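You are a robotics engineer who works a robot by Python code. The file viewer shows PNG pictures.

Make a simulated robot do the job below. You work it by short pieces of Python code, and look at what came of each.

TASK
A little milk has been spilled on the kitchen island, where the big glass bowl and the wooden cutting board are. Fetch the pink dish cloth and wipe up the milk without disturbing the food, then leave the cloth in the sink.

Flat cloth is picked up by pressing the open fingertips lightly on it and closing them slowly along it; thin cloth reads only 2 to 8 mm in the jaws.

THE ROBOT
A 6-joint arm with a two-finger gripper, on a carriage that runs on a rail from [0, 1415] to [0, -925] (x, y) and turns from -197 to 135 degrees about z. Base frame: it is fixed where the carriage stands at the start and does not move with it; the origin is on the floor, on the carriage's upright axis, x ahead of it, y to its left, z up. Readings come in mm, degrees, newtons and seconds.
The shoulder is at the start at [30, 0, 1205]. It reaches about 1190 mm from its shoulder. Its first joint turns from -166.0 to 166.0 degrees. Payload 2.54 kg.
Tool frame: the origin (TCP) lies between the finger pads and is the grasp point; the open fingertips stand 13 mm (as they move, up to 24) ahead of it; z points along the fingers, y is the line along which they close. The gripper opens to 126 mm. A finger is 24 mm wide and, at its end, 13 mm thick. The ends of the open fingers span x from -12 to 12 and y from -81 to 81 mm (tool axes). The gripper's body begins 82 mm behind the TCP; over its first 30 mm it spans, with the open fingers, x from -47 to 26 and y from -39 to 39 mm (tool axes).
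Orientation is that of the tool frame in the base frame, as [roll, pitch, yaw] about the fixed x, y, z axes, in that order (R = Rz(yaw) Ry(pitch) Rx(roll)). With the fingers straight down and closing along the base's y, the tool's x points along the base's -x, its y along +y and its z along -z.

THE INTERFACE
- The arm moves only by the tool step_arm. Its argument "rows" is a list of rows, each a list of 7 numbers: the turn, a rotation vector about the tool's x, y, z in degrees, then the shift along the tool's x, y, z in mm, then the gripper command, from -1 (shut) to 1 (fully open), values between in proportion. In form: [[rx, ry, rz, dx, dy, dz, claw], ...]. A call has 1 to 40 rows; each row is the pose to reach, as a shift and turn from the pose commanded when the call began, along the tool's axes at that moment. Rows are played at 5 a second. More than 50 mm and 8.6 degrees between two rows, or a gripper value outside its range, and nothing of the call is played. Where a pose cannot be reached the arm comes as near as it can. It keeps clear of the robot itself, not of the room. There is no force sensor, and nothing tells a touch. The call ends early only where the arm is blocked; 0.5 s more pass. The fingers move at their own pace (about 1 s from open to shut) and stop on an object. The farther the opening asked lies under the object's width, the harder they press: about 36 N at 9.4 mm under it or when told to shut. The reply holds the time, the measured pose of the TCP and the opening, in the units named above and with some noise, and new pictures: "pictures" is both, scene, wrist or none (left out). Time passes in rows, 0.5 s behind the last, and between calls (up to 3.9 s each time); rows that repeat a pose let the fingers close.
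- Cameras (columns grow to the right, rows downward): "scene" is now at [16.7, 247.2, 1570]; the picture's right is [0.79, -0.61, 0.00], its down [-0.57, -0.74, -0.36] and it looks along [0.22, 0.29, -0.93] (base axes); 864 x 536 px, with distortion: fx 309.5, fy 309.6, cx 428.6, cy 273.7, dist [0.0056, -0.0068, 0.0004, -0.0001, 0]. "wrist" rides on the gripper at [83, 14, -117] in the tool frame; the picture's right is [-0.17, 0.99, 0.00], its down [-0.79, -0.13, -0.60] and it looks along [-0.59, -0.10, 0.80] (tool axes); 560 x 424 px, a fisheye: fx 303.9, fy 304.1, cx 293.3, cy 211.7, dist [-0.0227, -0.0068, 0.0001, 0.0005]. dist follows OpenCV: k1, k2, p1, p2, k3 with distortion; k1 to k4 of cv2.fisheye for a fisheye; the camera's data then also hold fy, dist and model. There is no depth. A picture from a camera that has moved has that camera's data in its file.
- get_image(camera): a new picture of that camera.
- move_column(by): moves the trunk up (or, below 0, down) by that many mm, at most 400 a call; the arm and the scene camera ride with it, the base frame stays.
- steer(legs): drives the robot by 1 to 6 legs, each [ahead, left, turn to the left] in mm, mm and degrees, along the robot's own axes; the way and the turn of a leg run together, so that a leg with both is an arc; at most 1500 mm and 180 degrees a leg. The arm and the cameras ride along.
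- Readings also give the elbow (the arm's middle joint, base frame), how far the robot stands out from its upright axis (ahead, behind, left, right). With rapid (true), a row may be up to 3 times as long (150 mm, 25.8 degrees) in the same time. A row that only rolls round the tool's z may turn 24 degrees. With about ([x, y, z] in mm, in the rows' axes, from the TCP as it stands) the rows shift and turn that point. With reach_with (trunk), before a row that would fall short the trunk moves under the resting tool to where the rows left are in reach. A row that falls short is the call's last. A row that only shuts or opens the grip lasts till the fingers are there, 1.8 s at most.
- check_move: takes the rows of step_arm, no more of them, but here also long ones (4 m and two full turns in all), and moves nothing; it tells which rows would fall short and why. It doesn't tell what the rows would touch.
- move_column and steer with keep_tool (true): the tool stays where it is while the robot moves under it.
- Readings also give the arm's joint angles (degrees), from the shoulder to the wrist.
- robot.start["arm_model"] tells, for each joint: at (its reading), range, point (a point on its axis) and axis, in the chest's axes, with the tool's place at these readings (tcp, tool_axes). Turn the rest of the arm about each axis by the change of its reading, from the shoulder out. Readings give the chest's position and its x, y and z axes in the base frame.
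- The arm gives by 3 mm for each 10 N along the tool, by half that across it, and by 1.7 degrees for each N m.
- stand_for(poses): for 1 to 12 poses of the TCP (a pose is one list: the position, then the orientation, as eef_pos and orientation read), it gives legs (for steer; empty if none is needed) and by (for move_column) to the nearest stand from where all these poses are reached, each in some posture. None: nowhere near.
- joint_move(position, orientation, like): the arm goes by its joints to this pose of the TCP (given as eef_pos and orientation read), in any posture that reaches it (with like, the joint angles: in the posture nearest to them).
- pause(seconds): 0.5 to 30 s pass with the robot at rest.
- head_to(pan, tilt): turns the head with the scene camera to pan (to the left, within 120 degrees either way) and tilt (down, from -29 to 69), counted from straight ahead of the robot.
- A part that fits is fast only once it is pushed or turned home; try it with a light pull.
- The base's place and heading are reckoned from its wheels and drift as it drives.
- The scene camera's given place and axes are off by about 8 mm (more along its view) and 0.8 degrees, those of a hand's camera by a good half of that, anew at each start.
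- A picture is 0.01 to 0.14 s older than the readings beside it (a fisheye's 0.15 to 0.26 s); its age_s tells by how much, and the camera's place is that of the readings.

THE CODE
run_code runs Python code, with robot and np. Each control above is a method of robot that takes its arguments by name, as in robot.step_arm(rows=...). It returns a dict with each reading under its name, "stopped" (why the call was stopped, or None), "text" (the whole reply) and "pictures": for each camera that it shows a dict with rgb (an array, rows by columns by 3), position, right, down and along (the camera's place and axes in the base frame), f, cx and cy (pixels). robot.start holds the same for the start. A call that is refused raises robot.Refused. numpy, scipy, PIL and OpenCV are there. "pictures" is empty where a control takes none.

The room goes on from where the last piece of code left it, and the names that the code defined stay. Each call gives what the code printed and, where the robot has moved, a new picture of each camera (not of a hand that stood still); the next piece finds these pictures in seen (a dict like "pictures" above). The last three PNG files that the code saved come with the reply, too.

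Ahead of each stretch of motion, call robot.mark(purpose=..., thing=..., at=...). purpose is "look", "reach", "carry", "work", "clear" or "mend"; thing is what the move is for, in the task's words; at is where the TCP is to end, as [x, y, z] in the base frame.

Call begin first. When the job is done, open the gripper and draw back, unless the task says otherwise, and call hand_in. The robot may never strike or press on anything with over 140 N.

Request:
begin()

```text
The code runs in /workdir/runs/start0.
time: 0.0
eef_pos: [282.2, -285.4, 1158.7]
orientation: [-180.0, 0.0, 179.9]
gripper_width: 124.8
joint angles: [48.7, -5.7, 0.0, 128.2, 0.0, 90.0, -48.7]
elbow: [1.3, 33.7, 1649.8]
trunk travel left (down, up): [-425.0, 65.0]
robot x, y, heading: [-1.0, 0.8, -0.1]
stands out: [334.0, 238.0, 1645.0, 1155.0]
chest position: [0.1, 1.0, 1203.8]
chest axes: [[1.0, 0.0, 0.0], [0.0, 1.0, 0.0], [0.0, 0.0, 1.0]]
head pan, tilt: [52.1, 68.8]
at 0 s; pictures: scene, wrist
```

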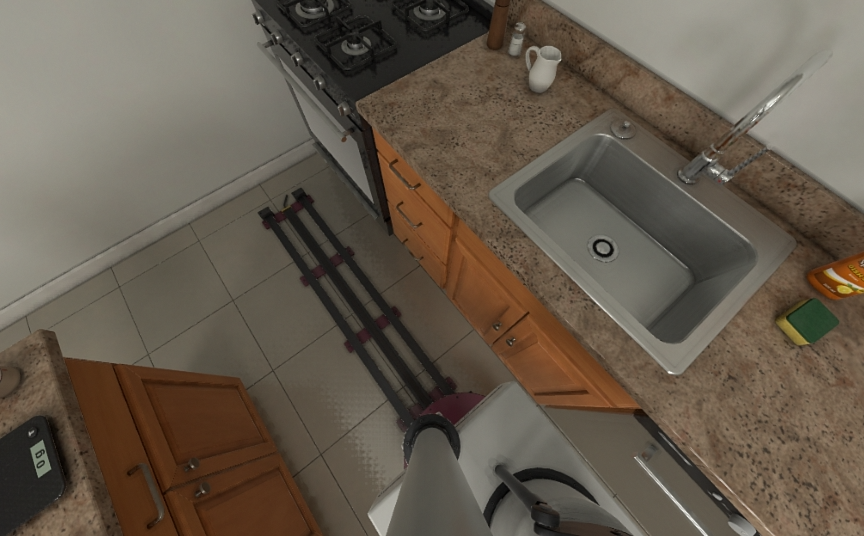

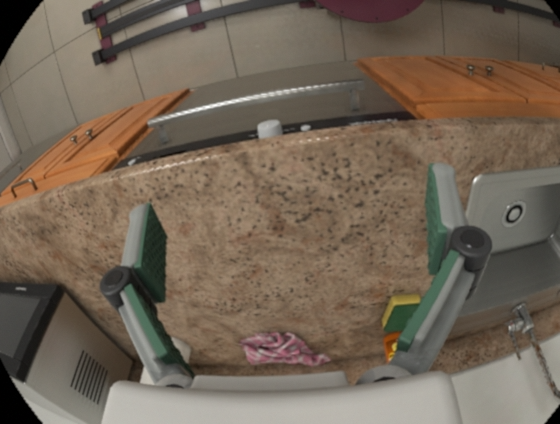

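```python
import json
s=robot.start
for k,v in s.items():
    if k!='pictures': print(k, v)
for c,p in s['pictures'].items():
    print(c,{k:v for k,v in p.items() if k!='rgb'})
```

```text
stopped None
text time: 0.0
eef_pos: [282.2, -285.4, 1158.7]
orientation: [-180.0, 0.0, 179.9]
gripper_width: 124.8
joint angles: [48.7, -5.7, 0.0, 128.2, 0.0, 90.0, -48.7]
elbow: [1.3, 33.7, 1649.8]
trunk travel left (down, up): [-425.0, 65.0]
robot x, y, heading: [-1.0, 0.8, -0.1]
stands out: [334.0, 238.0, 1645.0, 1155.0]
chest position: [0.1, 1.0, 1203.8]
chest axes: [[1.0, 0.0, 0.0], [0.0, 1.0, 0.0], [0.0, 0.0, 1.0]]
head pan, tilt: [52.1, 68.8]
time 0.0
eef_pos [282.2, -285.4, 1158.7]
orientation [-180.0, 0.0, 179.9]
gripper_width 124.8
joint angles [48.7, -5.7, 0.0, 128.2, 0.0, 90.0, -48.7]
elbow [1.3, 33.7, 1649.8]
trunk travel left (down, up) [-425.0, 65.0]
robot x, y, heading [-1.0, 0.8, -0.1]
stands out [334.0, 238.0, 1645.0, 1155.0]
chest position [0.1, 1.0, 1203.8]
chest axes [[1.0, 0.0, 0.0], [0.0, 1.0, 0.0], [0.0, 0.0, 1.0]]
head pan, tilt [52.1, 68.8]
arm_model {'at': [48.71, -5.68, 0.0, 128.2, 0.0, 90.0, -48.71], 'range': [[-164.0, 164.0], [-52.0, 84.0], [0.0, 0.0], [28.0, 167.0], [-164.0, 164.0], [-115.0, 115.0], [-172.0, 172.0]], 'point': [[30.0, 0.0, -178.0], [30.0, 0.0, 0.0], [21.2, 10.0, 133.5], [0.8, 33.2, 445.0], [214.8, -210.5, 189.7], [280.8, -285.6, 189.7], [280.8, -285.6, 124.7]], 'axis': [[0.0, 0.0, -1.0], [0.0, 0.0, 0.0], [0.0, 0.0, 0.0], [0.0, 0.0, 0.0], [0.6598, -0.7514, 0.0], [0.7514, 0.6598, 0.0], [0.0, 0.0, -1.0]], 'slides': [False, False, False, False, False, False, False], 'tcp': [280.8, -285.7, -46.0], 'tool_axes': [[-1.0, 0.0, 0.0], [0.0, 1.0, 0.0], [0.0, 0.0, -1.0]]}
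scene {'position': array([  16.7,  247.2, 1570. ]), 'right': array([ 0.7896, -0.6137,  0.    ]), 'down': array([-0.5719, -0.7359, -0.3624]), 'along': array([ 0.2224,  0.2861, -0.932 ]), 'f': 309.5, 'cx': 428.6, 'cy': 273.7, 'fy': 309.6, 'dist': array([ 0.0056, -0.0068,  0.0004, -0.0001,  0.    ]), 'model': 'radial', 'age_s': 0.03}
wrist {'position': array([ 198.2, -270.7, 1275.1]), 'right': array([ 1.667e-01,  9.860e-01, -9.000e-04]), 'down': array([ 0.7906, -0.1331,  0.5977]), 'along': array([ 0.5892, -0.1004, -0.8017]), 'f': 303.9, 'cx': 293.3, 'cy': 211.7, 'fy': 304.1, 'dist': array([-0.0227, -0.0068,  0.0001,  0.0005]), 'model': 'fisheye', 'age_s': 0.215}
at 0 s; pictures: none, as the robot has not moved
```

```python
from PIL import Image
import cv2
from scipy.spatial.transform import Rotation as Rot
def save(p,name,scale=2,crop=None):
    im=p['rgb']
    if crop: im=im[crop[1]:crop[3],crop[0]:crop[2]]
    im=cv2.resize(im,None,fx=scale,fy=scale,interpolation=cv2.INTER_CUBIC)
    Image.fromarray(im).save(name)
def ray(p,u,v):
    K=np.array([[p['f'],0,p['cx']],[0,p['fy'],p['cy']],[0,0,1]])
    pt=np.array([[[u,v]]],float)
    if p['model']=='fisheye': n=cv2.fisheye.undistortPoints(pt,K,np.array(p['dist']))
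    else: n=cv2.undistortPoints(pt,K,np.array(p['dist']))
    x,y=n[0,0]
    d=x*np.array(p['right'])+y*np.array(p['down'])+np.array(p['along'])
    return d/np.linalg.norm(d)
def onz(p,u,v,z):
    d=ray(p,u,v); o=np.array(p['position']); return o+d*(z-o[2])/d[2]
def proj(p,X):
    X=np.atleast_2d(np.array(X,float))-p['position']
    c=np.stack([X@p['right'],X@p['down'],X@p['along']],1)
    K=np.array([[p['f'],0,p['cx']],[0,p['fy'],p['cy']],[0,0,1]])
    if p['model']=='fisheye': r,_=cv2.fisheye.projectPoints(c[None],np.zeros(3),np.zeros(3),K,np.array(p['dist']))
    else: r,_=cv2.projectPoints(c,np.zeros(3),np.zeros(3),K,np.array(p['dist']))
    return r.reshape(-1,2)
def tri(obs):
    A=np.zeros((3,3));b=np.zeros(3)
    for p,u,v in obs:
        d=ray(p,u,v);M=np.eye(3)-np.outer(d,d);A+=M;b+=M@p['position']
    X=np.linalg.solve(A,b)
    return X,[np.round(proj(p,X)[0]-[u,v],1) for p,u,v in obs]
S0=robot.start['pictures']['scene'];W0=robot.start['pictures']['wrist']
robot.mark(purpose='look',thing='pink dish cloth',at=[282,-285,1159])
r=robot.head_to(pan=-25,tilt=45);S1=r['pictures']['scene'];print(r['text'])
save(S1,'s1.png')
```

```text
time: 1.8
eef_pos: [282.2, -285.4, 1158.7]
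orientation: [-180.0, 0.0, 179.9]
gripper_width: 124.8
joint angles: [48.7, -5.7, 0.0, 128.2, 0.0, 90.0, -48.7]
elbow: [1.3, 33.7, 1649.8]
trunk travel left (down, up): [-425.0, 65.0]
robot x, y, heading: [-1.0, 0.8, -0.1]
stands out: [334.0, 238.0, 1645.0, 1155.0]
chest position: [0.1, 1.0, 1203.8]
chest axes: [[1.0, 0.0, 0.0], [0.0, 1.0, 0.0], [0.0, 0.0, 1.0]]
head pan, tilt: [-13.1, 48.7]
cut short: leg 1
at 2 s; pictures: scene, wrist, s1.png
```

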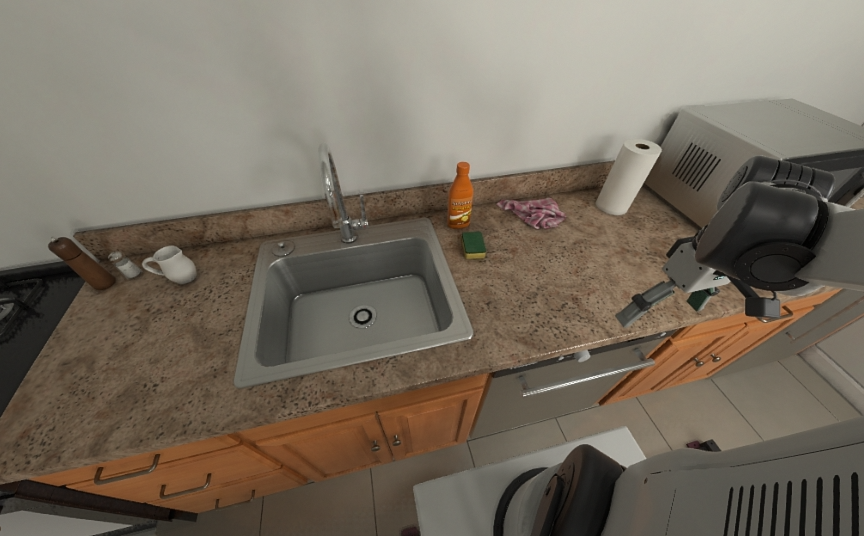

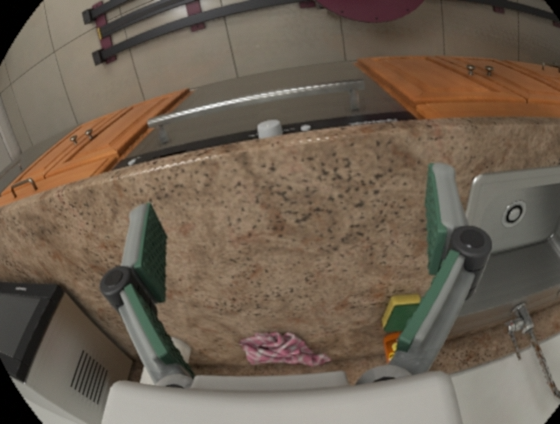

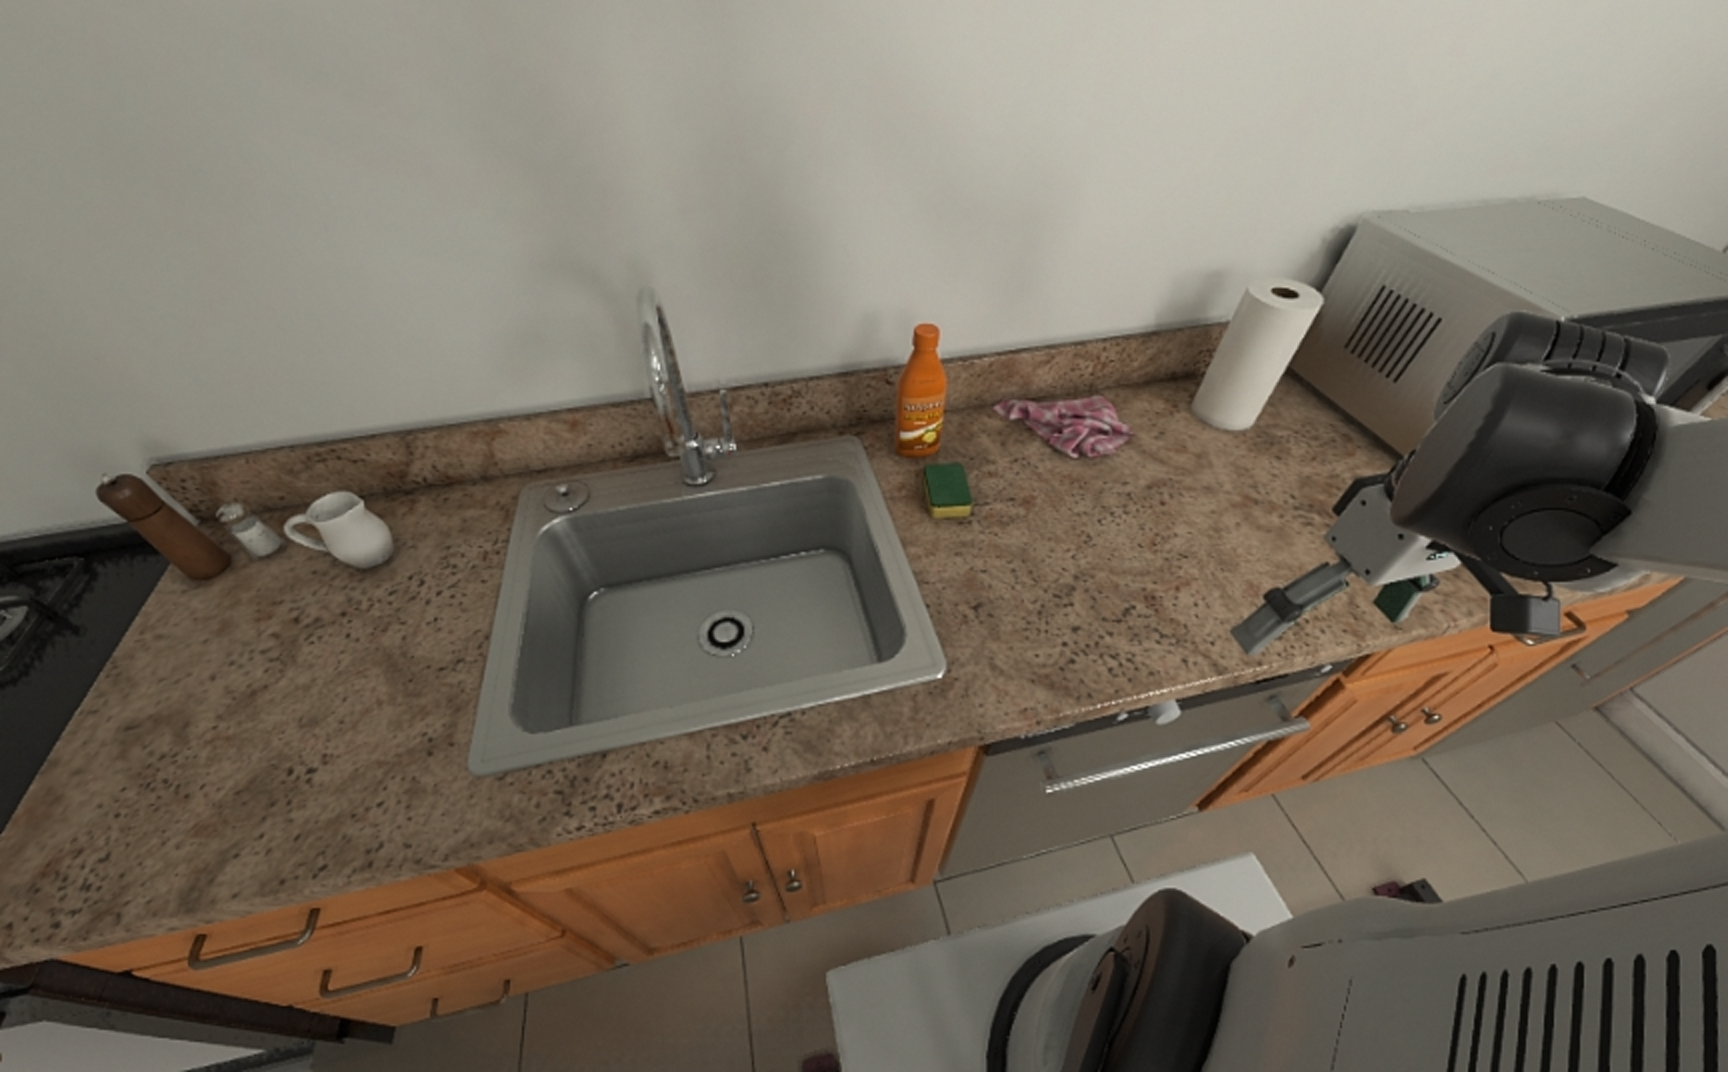

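```python
print({k:v for k,v in S1.items() if k!='rgb'})
S1=seen['scene'];W1=seen['wrist']
print({k:v for k,v in S1.items() if k!='rgb'})
save(S1,'a.png',8,(480,170,600,250))
save(W1,'b.png',5,(210,280,460,390))
save(S0,'c.png',2)
```

```text
{'position': array([  62.9,  180.8, 1595.6]), 'right': array([-0.2259, -0.9741,  0.    ]), 'down': array([-0.732 ,  0.1698, -0.6598]), 'along': array([ 0.6427, -0.1491, -0.7515]), 'f': 309.5, 'cx': 428.6, 'cy': 273.7, 'fy': 309.6, 'dist': array([ 0.0056, -0.0068,  0.0004, -0.0001,  0.    ]), 'model': 'radial', 'age_s': 0.029}
{'position': array([  62.9,  180.8, 1595.6]), 'right': array([-0.2259, -0.9741,  0.    ]), 'down': array([-0.732 ,  0.1698, -0.6598]), 'along': array([ 0.6427, -0.1491, -0.7515]), 'f': 309.5, 'cx': 428.6, 'cy': 273.7, 'fy': 309.6, 'dist': array([ 0.0056, -0.0068,  0.0004, -0.0001,  0.    ]), 'model': 'radial', 'age_s': 0.029}
at 2 s; pictures: a.png, b.png, c.png
```

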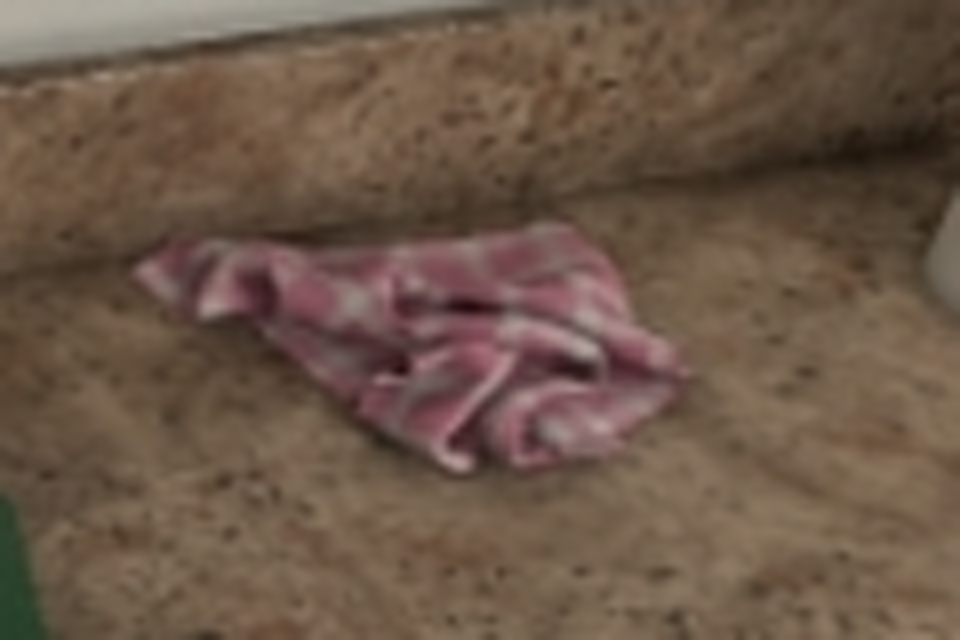

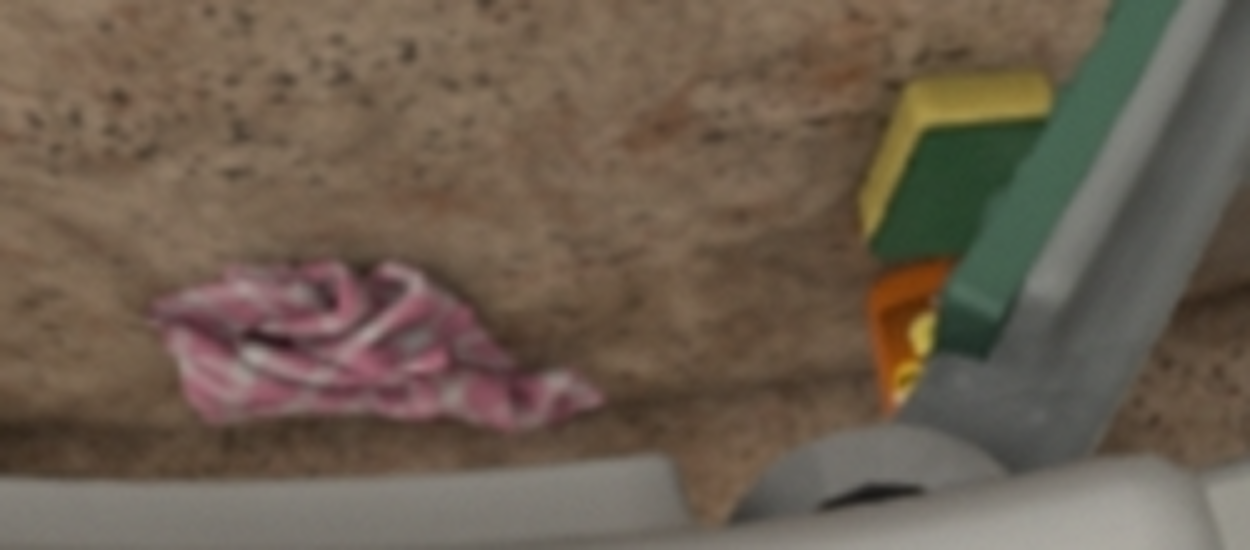

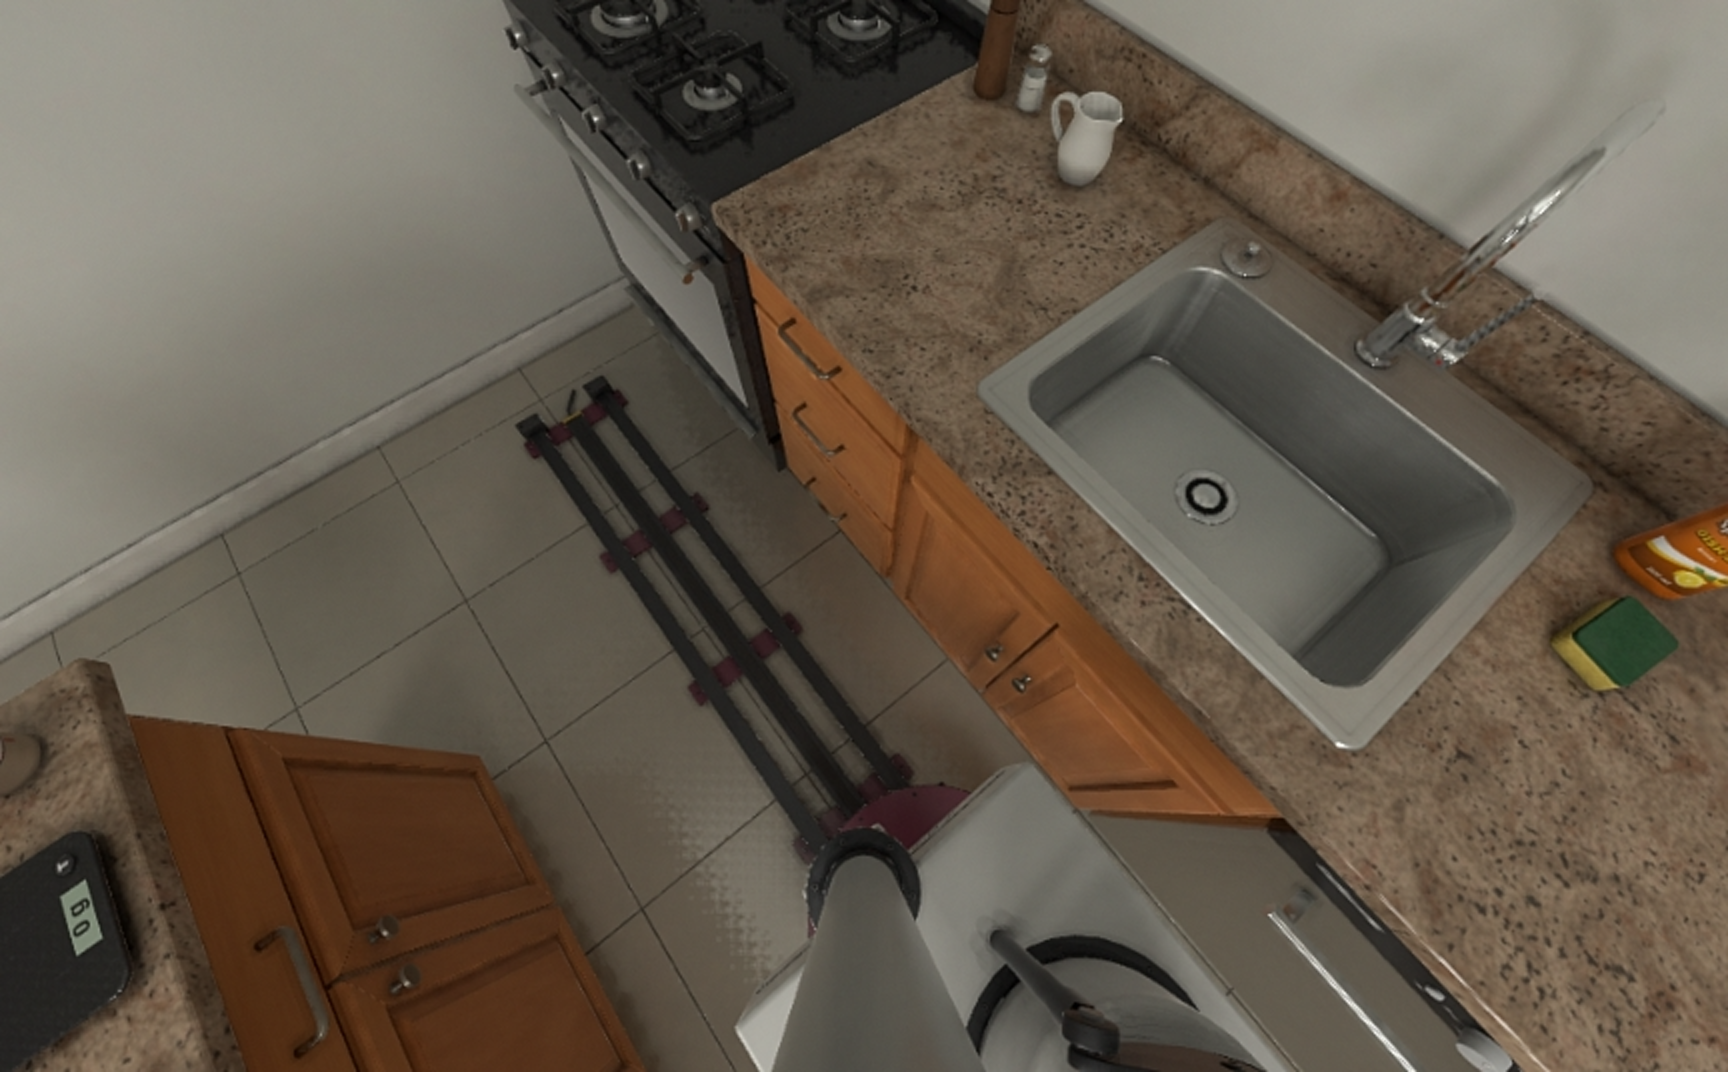

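```python
def A(x,y): return (480+(x+.5)/8-.5,170+(y+.5)/8-.5)
def B(x,y): return (210+(x+.5)/5-.5,280+(y+.5)/5-.5)
np.set_printoptions(precision=1,suppress=True)
for a,b in [((135,272),(603,402)),((690,375),(153,320)),((458,466),(395,267)),((550,226),(215,420)),((520,462),(335,263)),((595,352),(250,348))]:
    print(tri([(S1,*A(*a)),(W1,*B(*b))]))
print('drain',tri([(S1,362.5,316.5),(S0,602.7,247.5),(W1,514.5,214)]))
print('sink corner',tri([(S1,471,338),(S0,676,374),(W1,474,176)]))
print('sponge',tri([(S1,485,251),(W1,*B(922,130))]))
print('knob',tri([(S1,582,356.5),(W1,270,128)]))
for z in (900,915):
  print(z,'sink',[onz(S1,u/2,v/2,z) for u,v in [(470,770),(945,675),(860,437),(522,487)]])
  print('inner',[onz(S1,u/2,v/2,z) for u,v in [(515,735),(908,655),(850,475),(540,520)]])
  print('back',[onz(S1,*A(u,v),z) for u,v in [(0,275),(900,155)]])
  print('front',[onz(S1,u/2,v/2,z) for u,v in [(470,865),(980,740),(1350,657)]])
  print('bottle, towel,faucet',[onz(S1,u/2,v/2,z) for u,v in [(918,445),(1225,413),(697,475)]])
  print('island',[onz(S0,u/2,v/2,z) for u,v in [(100,660),(220,1070)]])
```

```text
(array([ 945.3, -291.1,  913.1]), [array([ 2.2, -4.1]), array([ 2.8, -5.4])])
(array([ 801.6, -491.1,  924.5]), [array([ 2.7, -3.6]), array([ 3.3, -4.9])])
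(array([ 783.2, -374.1,  911.9]), [array([ 2.2, -3.9]), array([ 2.9, -5.7])])
(array([ 928.5, -495.2,  917. ]), [array([ 3.1, -3.9]), array([ 3.7, -5. ])])
(array([ 779.6, -401.2,  910.6]), [array([ 2.1, -3.6]), array([ 2.8, -5.3])])
(array([ 812.3, -446.6,  936.2]), [array([ 2.5, -3.5]), array([ 3.1, -4.9])])
drain (array([675.9, 255.6, 743.2]), [array([ 2.2, -4.5]), array([-0.5, -1.9]), array([ 0.7, -6.1])])
sink corner (array([434. , -22.9, 907.9]), [array([ 2.8, -6.2]), array([-4.9, -2.2]), array([ 1. , -6.6])])
sponge (array([ 698.8, -149.6,  930.4]), [array([ 1.2, -4. ]), array([ 1.8, -6.2])])
knob (array([ 371.7, -343.5,  768.8]), [array([-1.3, -3.2]), array([-0.8, -5.1])])
900 sink [array([429.8, 547. , 900. ]), array([423.4, -16.9, 900. ]), array([910.3, -20.9, 900. ]), array([909.5, 546.5, 900. ])]
inner [array([462.3, 502.6, 900. ]), array([462.1,  20.6, 900. ]), array([816.9,  18.2, 900. ]), array([824.5, 510.2, 900. ])]
back [array([ 951.9, -220.4,  900. ]), array([ 944.8, -683.9,  900. ])]
front [array([324.1, 529.7, 900. ]), array([332.3, -29.7, 900. ]), array([ 330.3, -535.7,  900. ])]
bottle, towel,faucet [array([ 865.9, -114.7,  900. ]), array([ 826.1, -693.2,  900. ]), array([874.4, 266.5, 900. ])]
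island [array([-557.1,  856.6,  900. ]), array([-570.3,  407.7,  900. ])]
915 sink [array([421.8, 539.1, 915. ]), array([415.6, -12.7, 915. ]), array([892. , -16.5, 915. ]), array([891.3, 538.6, 915. ])]
inner [array([453.7, 495.6, 915. ]), array([453.5,  24. , 915. ]), array([800.6,  21.7, 915. ]), array([808. , 503.1, 915. ])]
back [array([ 932.7, -211.8,  915. ]), array([ 925.8, -665.2,  915. ])]
front [array([318.5, 522.1, 915. ]), array([326.5, -25.1, 915. ]), array([ 324.5, -520.3,  915. ])]
bottle, towel,faucet [array([ 848.6, -108.3,  915. ]), array([ 809.7, -674.3,  915. ]), array([856.9, 264.6, 915. ])]
island [array([-544.3,  843. ,  915. ]), array([-557.1,  404.1,  915. ])]
at 2 s; pictures: none, as the robot has not moved
```

```python
robot.mark(purpose='look',thing='spilled milk on the kitchen island',at=[282,-285,1159])
r=robot.head_to(pan=120,tilt=45);S2=r['pictures']['scene'];print(r['text'])
save(S2,'s2.png')
```

```text
time: 4.3
eef_pos: [282.2, -285.4, 1158.7]
orientation: [-180.0, 0.0, 179.9]
gripper_width: 124.8
joint angles: [48.7, -5.7, 0.0, 128.2, 0.0, 90.0, -48.7]
elbow: [1.3, 33.7, 1649.8]
trunk travel left (down, up): [-425.0, 65.0]
robot x, y, heading: [-1.0, 0.8, -0.1]
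stands out: [334.0, 238.0, 1645.0, 1155.0]
chest position: [0.1, 1.0, 1203.8]
chest axes: [[1.0, 0.0, 0.0], [0.0, 1.0, 0.0], [0.0, 0.0, 1.0]]
head pan, tilt: [119.9, 44.9]
at 4 s; pictures: scene, wrist, s2.png
```

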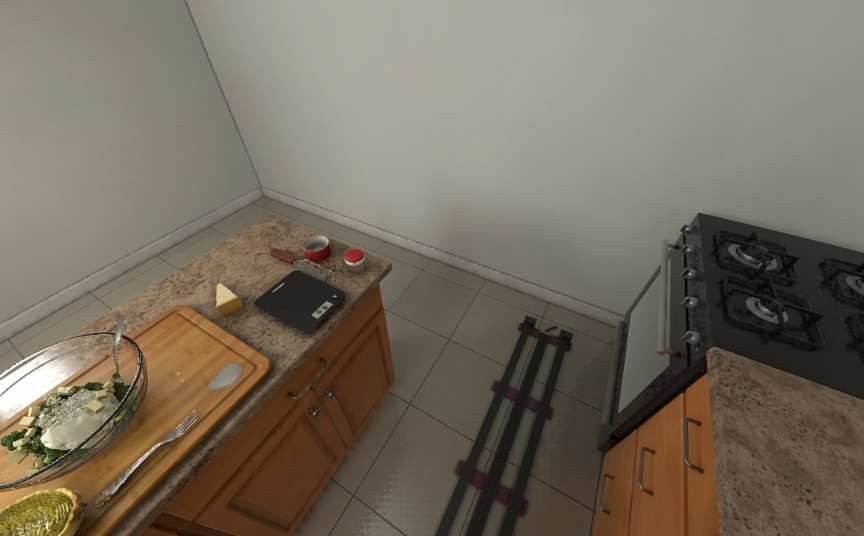

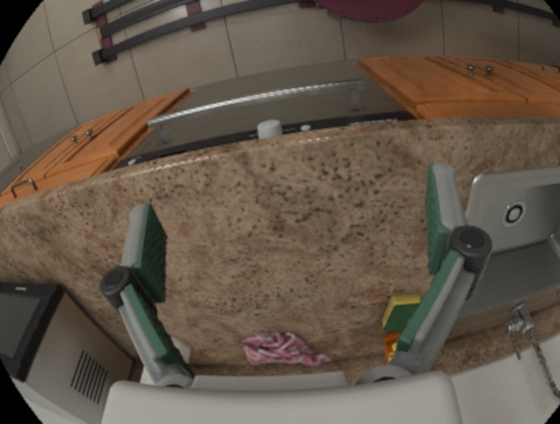

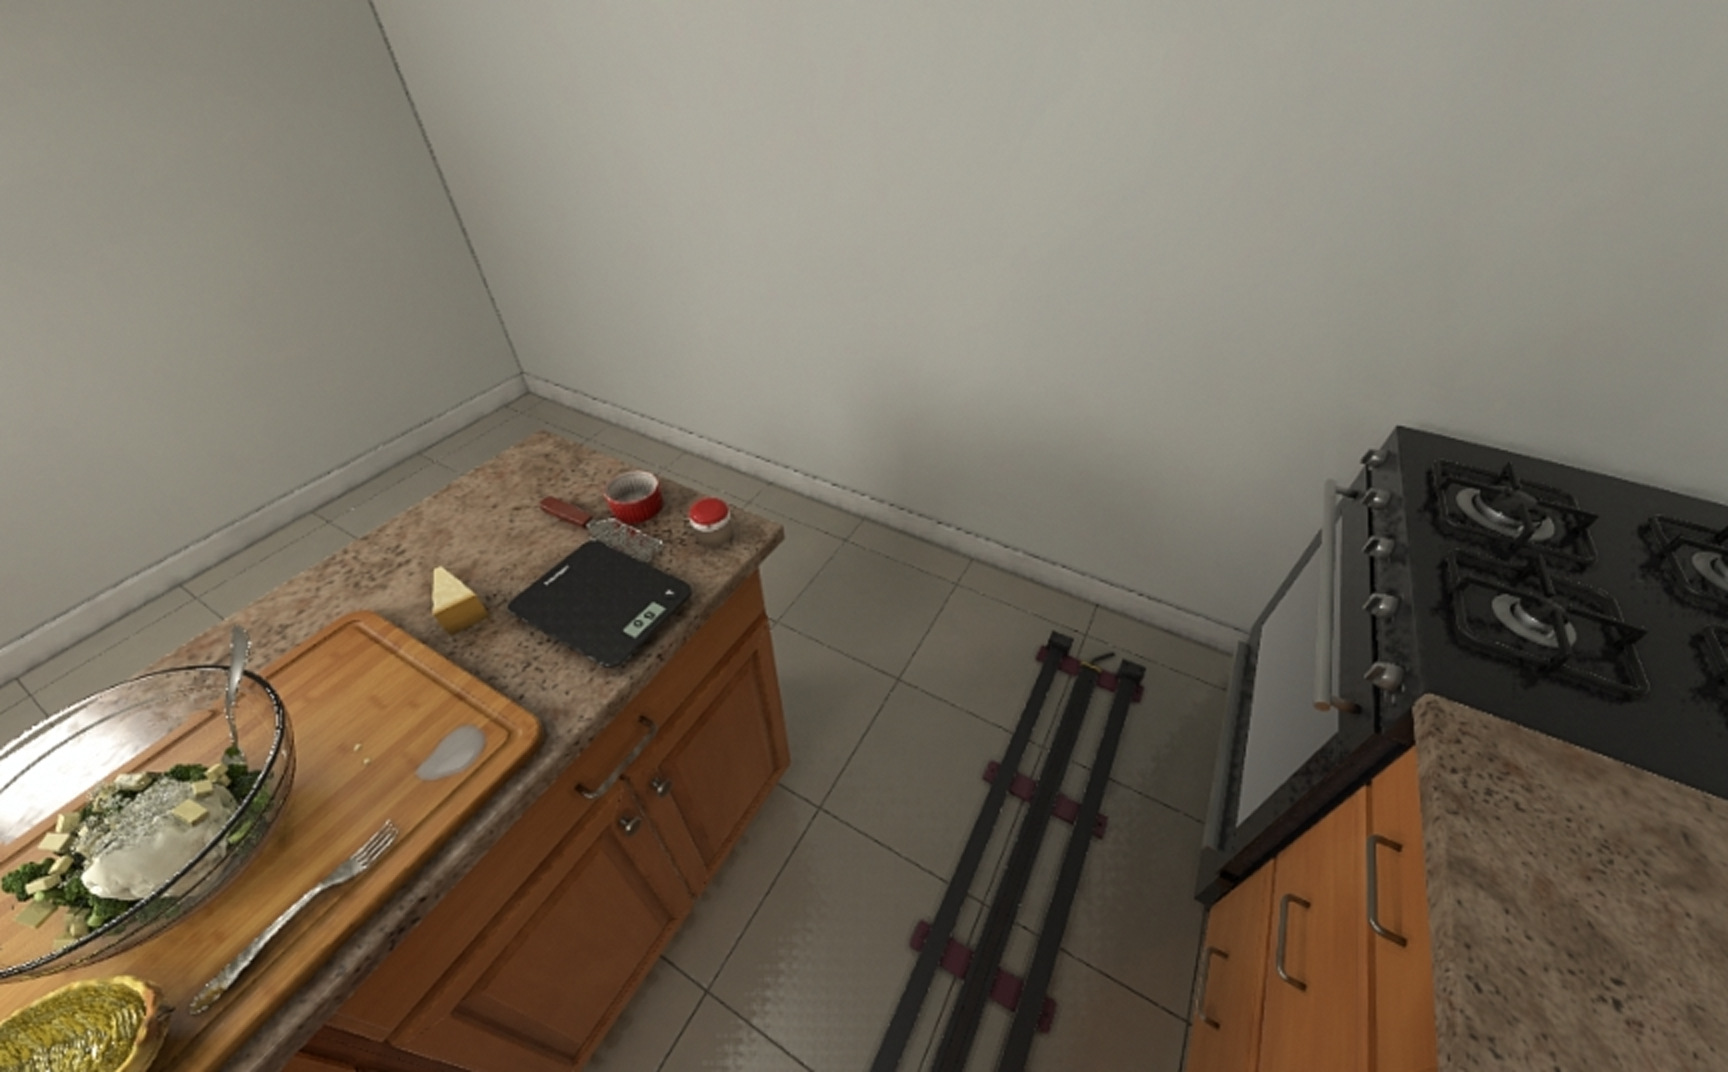

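```python
save(S2,'a.png',6,(80,270,300,480))
for z in (925,):
  print('milk',[onz(S2,u/2,v/2,z) for u,v in [(455,755),(417,775),(480,730)]])
  print('fork',[onz(S2,u/2,v/2,z) for u,v in [(392,825),(197,1005)]])
  print('board',[onz(S2,u/2,v/2,z) for u,v in [(545,722),(360,607),(200,1055)]])
  print('crumbs',[onz(S2,u/2,v/2,z) for u,v in [(357,747),(366,761)]])
print(robot.stand_for(poses=[[850,-420,915,180,0,180],[850,-420,1100,180,0,180]]))
print(robot.stand_for(poses=[[850,-420,915,180,0,90],[850,-420,1100,180,0,90]]))
```

```text
milk [array([-636.1,  337.7,  925. ]), array([-651.9,  301. ,  925. ]), array([-638.6,  372.8,  925. ])]
fork [array([-623.5,  253.6,  925. ]), array([-625.2,   68.5,  925. ])]
board [array([-579.9,  418.7,  925. ]), array([-950.6,  411.6,  925. ]), array([-583.1,   52. ,  925. ])]
crumbs [array([-744.4,  286.7,  925. ]), array([-718.3,  281.8,  925. ])]
{'stopped': None, 'text': 'legs: [[0.0, -299.9, 0.0]]\nby: 0.0', 'legs': [[0.0, -299.9, 0.0]], 'by': 0.0, 'pictures': {}}
{'stopped': None, 'text': 'legs: [[0.0, -299.9, 0.0]]\nby: 0.0', 'legs': [[0.0, -299.9, 0.0]], 'by': 0.0, 'pictures': {}}
at 4 s; pictures: scene, wrist, a.png
```

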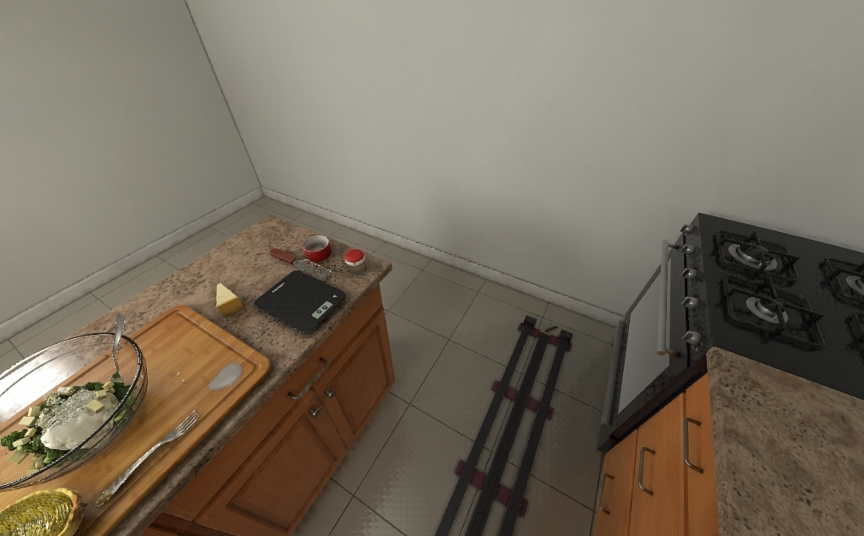

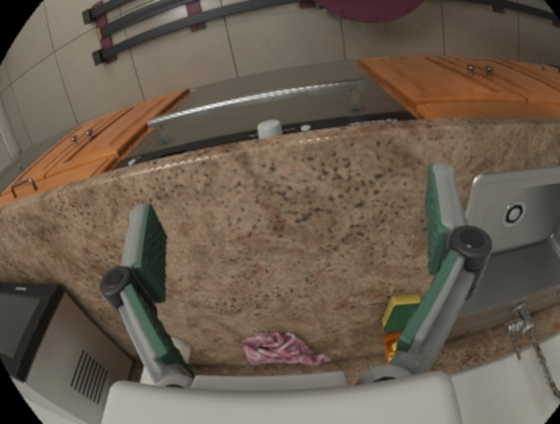

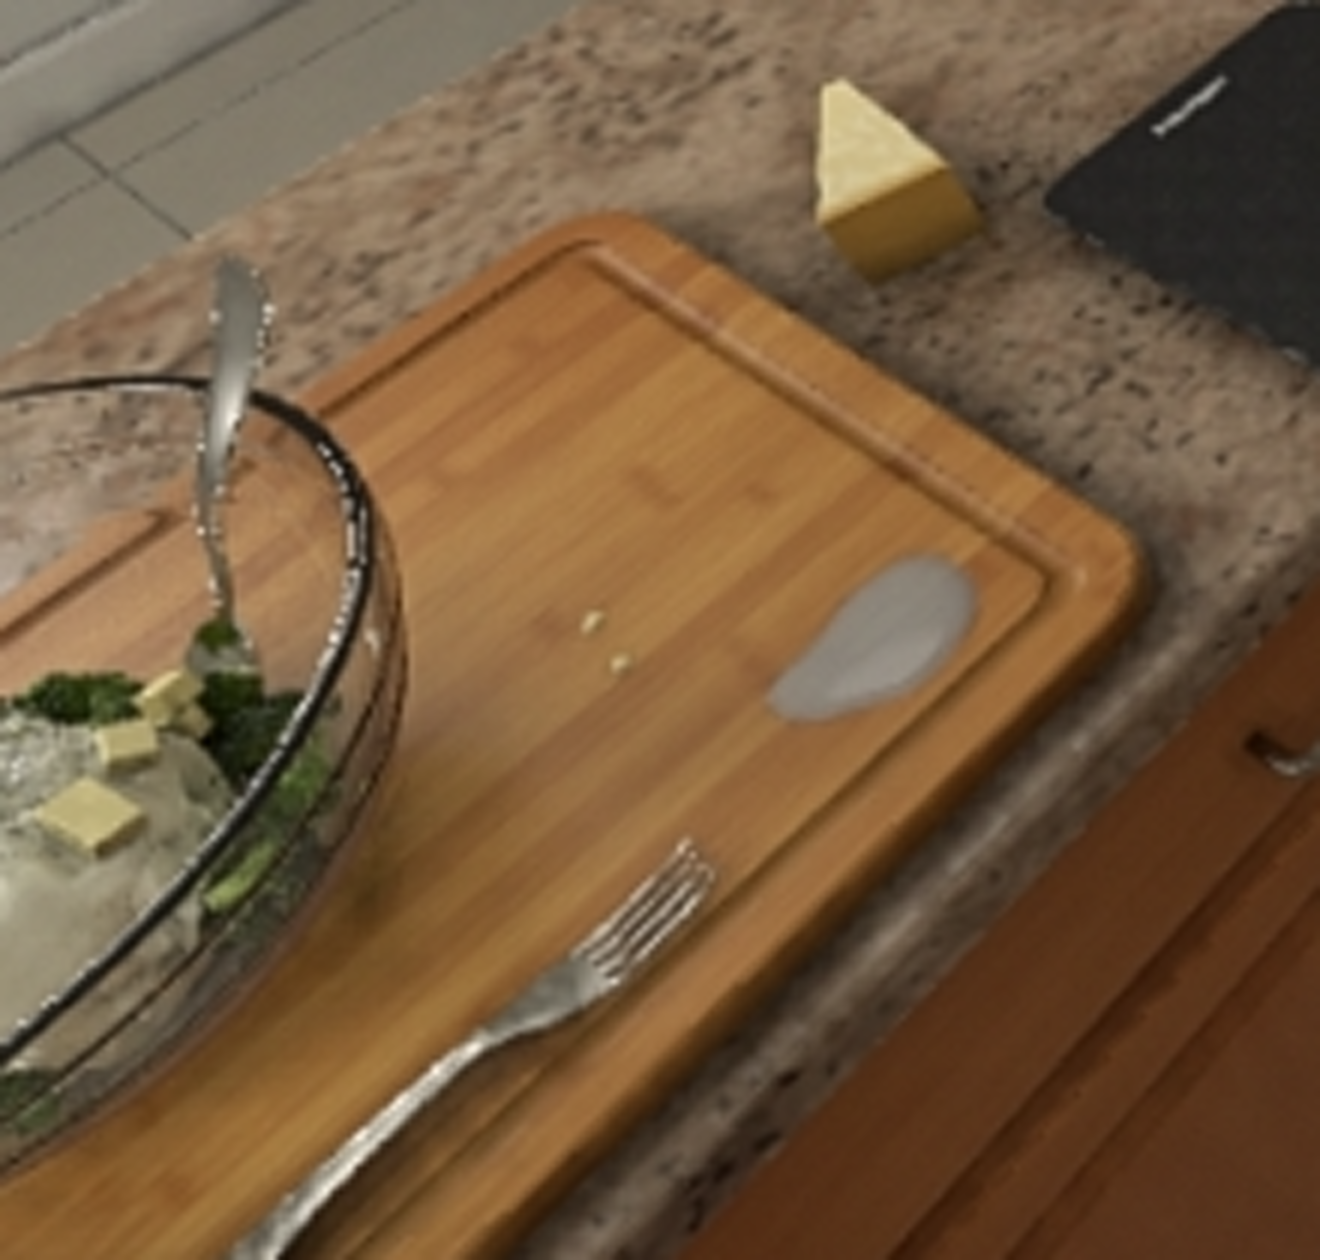

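```python
robot.mark(purpose='reach',thing='pink dish cloth',at=[282,-635,1159])
r=robot.steer(legs=[[0,-350,0]]);print(r['text']);S3=r['pictures']['scene'];W3=robot.get_image(camera='wrist')['pictures']['wrist']
save(S3,'s3.png')
r=robot.head_to(pan=0,tilt=45);print(r['text']);S4=r['pictures']['scene']
save(S4,'s4.png')
```

```text
time: 6.9
eef_pos: [277.9, -643.8, 1158.4]
orientation: [179.9, 0.0, 179.4]
gripper_width: 124.8
joint angles: [48.7, -5.7, 0.0, 128.2, 0.0, 90.0, -48.7]
elbow: [2.8, -321.6, 1652.1]
trunk travel left (down, up): [-425.0, 65.0]
robot x, y, heading: [-0.3, -351.6, -0.7]
stands out: [334.0, 237.0, 2001.0, 801.0]
chest position: [-0.2, -355.0, 1204.9]
chest axes: [[0.9999, -0.0104, 0.0003], [0.0104, 0.9999, 0.0], [-0.0003, 0.0, 1.0]]
head pan, tilt: [120.0, 44.9]
time: 9.3
eef_pos: [278.2, -644.2, 1158.4]
orientation: [179.9, 0.0, 179.4]
gripper_width: 124.8
joint angles: [48.7, -5.7, 0.0, 128.2, 0.0, 90.0, -48.7]
elbow: [2.8, -321.6, 1652.1]
trunk travel left (down, up): [-425.0, 65.0]
robot x, y, heading: [-0.3, -352.1, -0.7]
stands out: [334.0, 238.0, 2002.0, 801.0]
chest position: [0.1, -355.4, 1204.9]
chest axes: [[0.9999, -0.0104, 0.0], [0.0104, 0.9999, 0.0], [0.0, 0.0, 1.0]]
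head pan, tilt: [-0.1, 45.0]
at 9 s; pictures: scene, wrist, s3.png, s4.png
```

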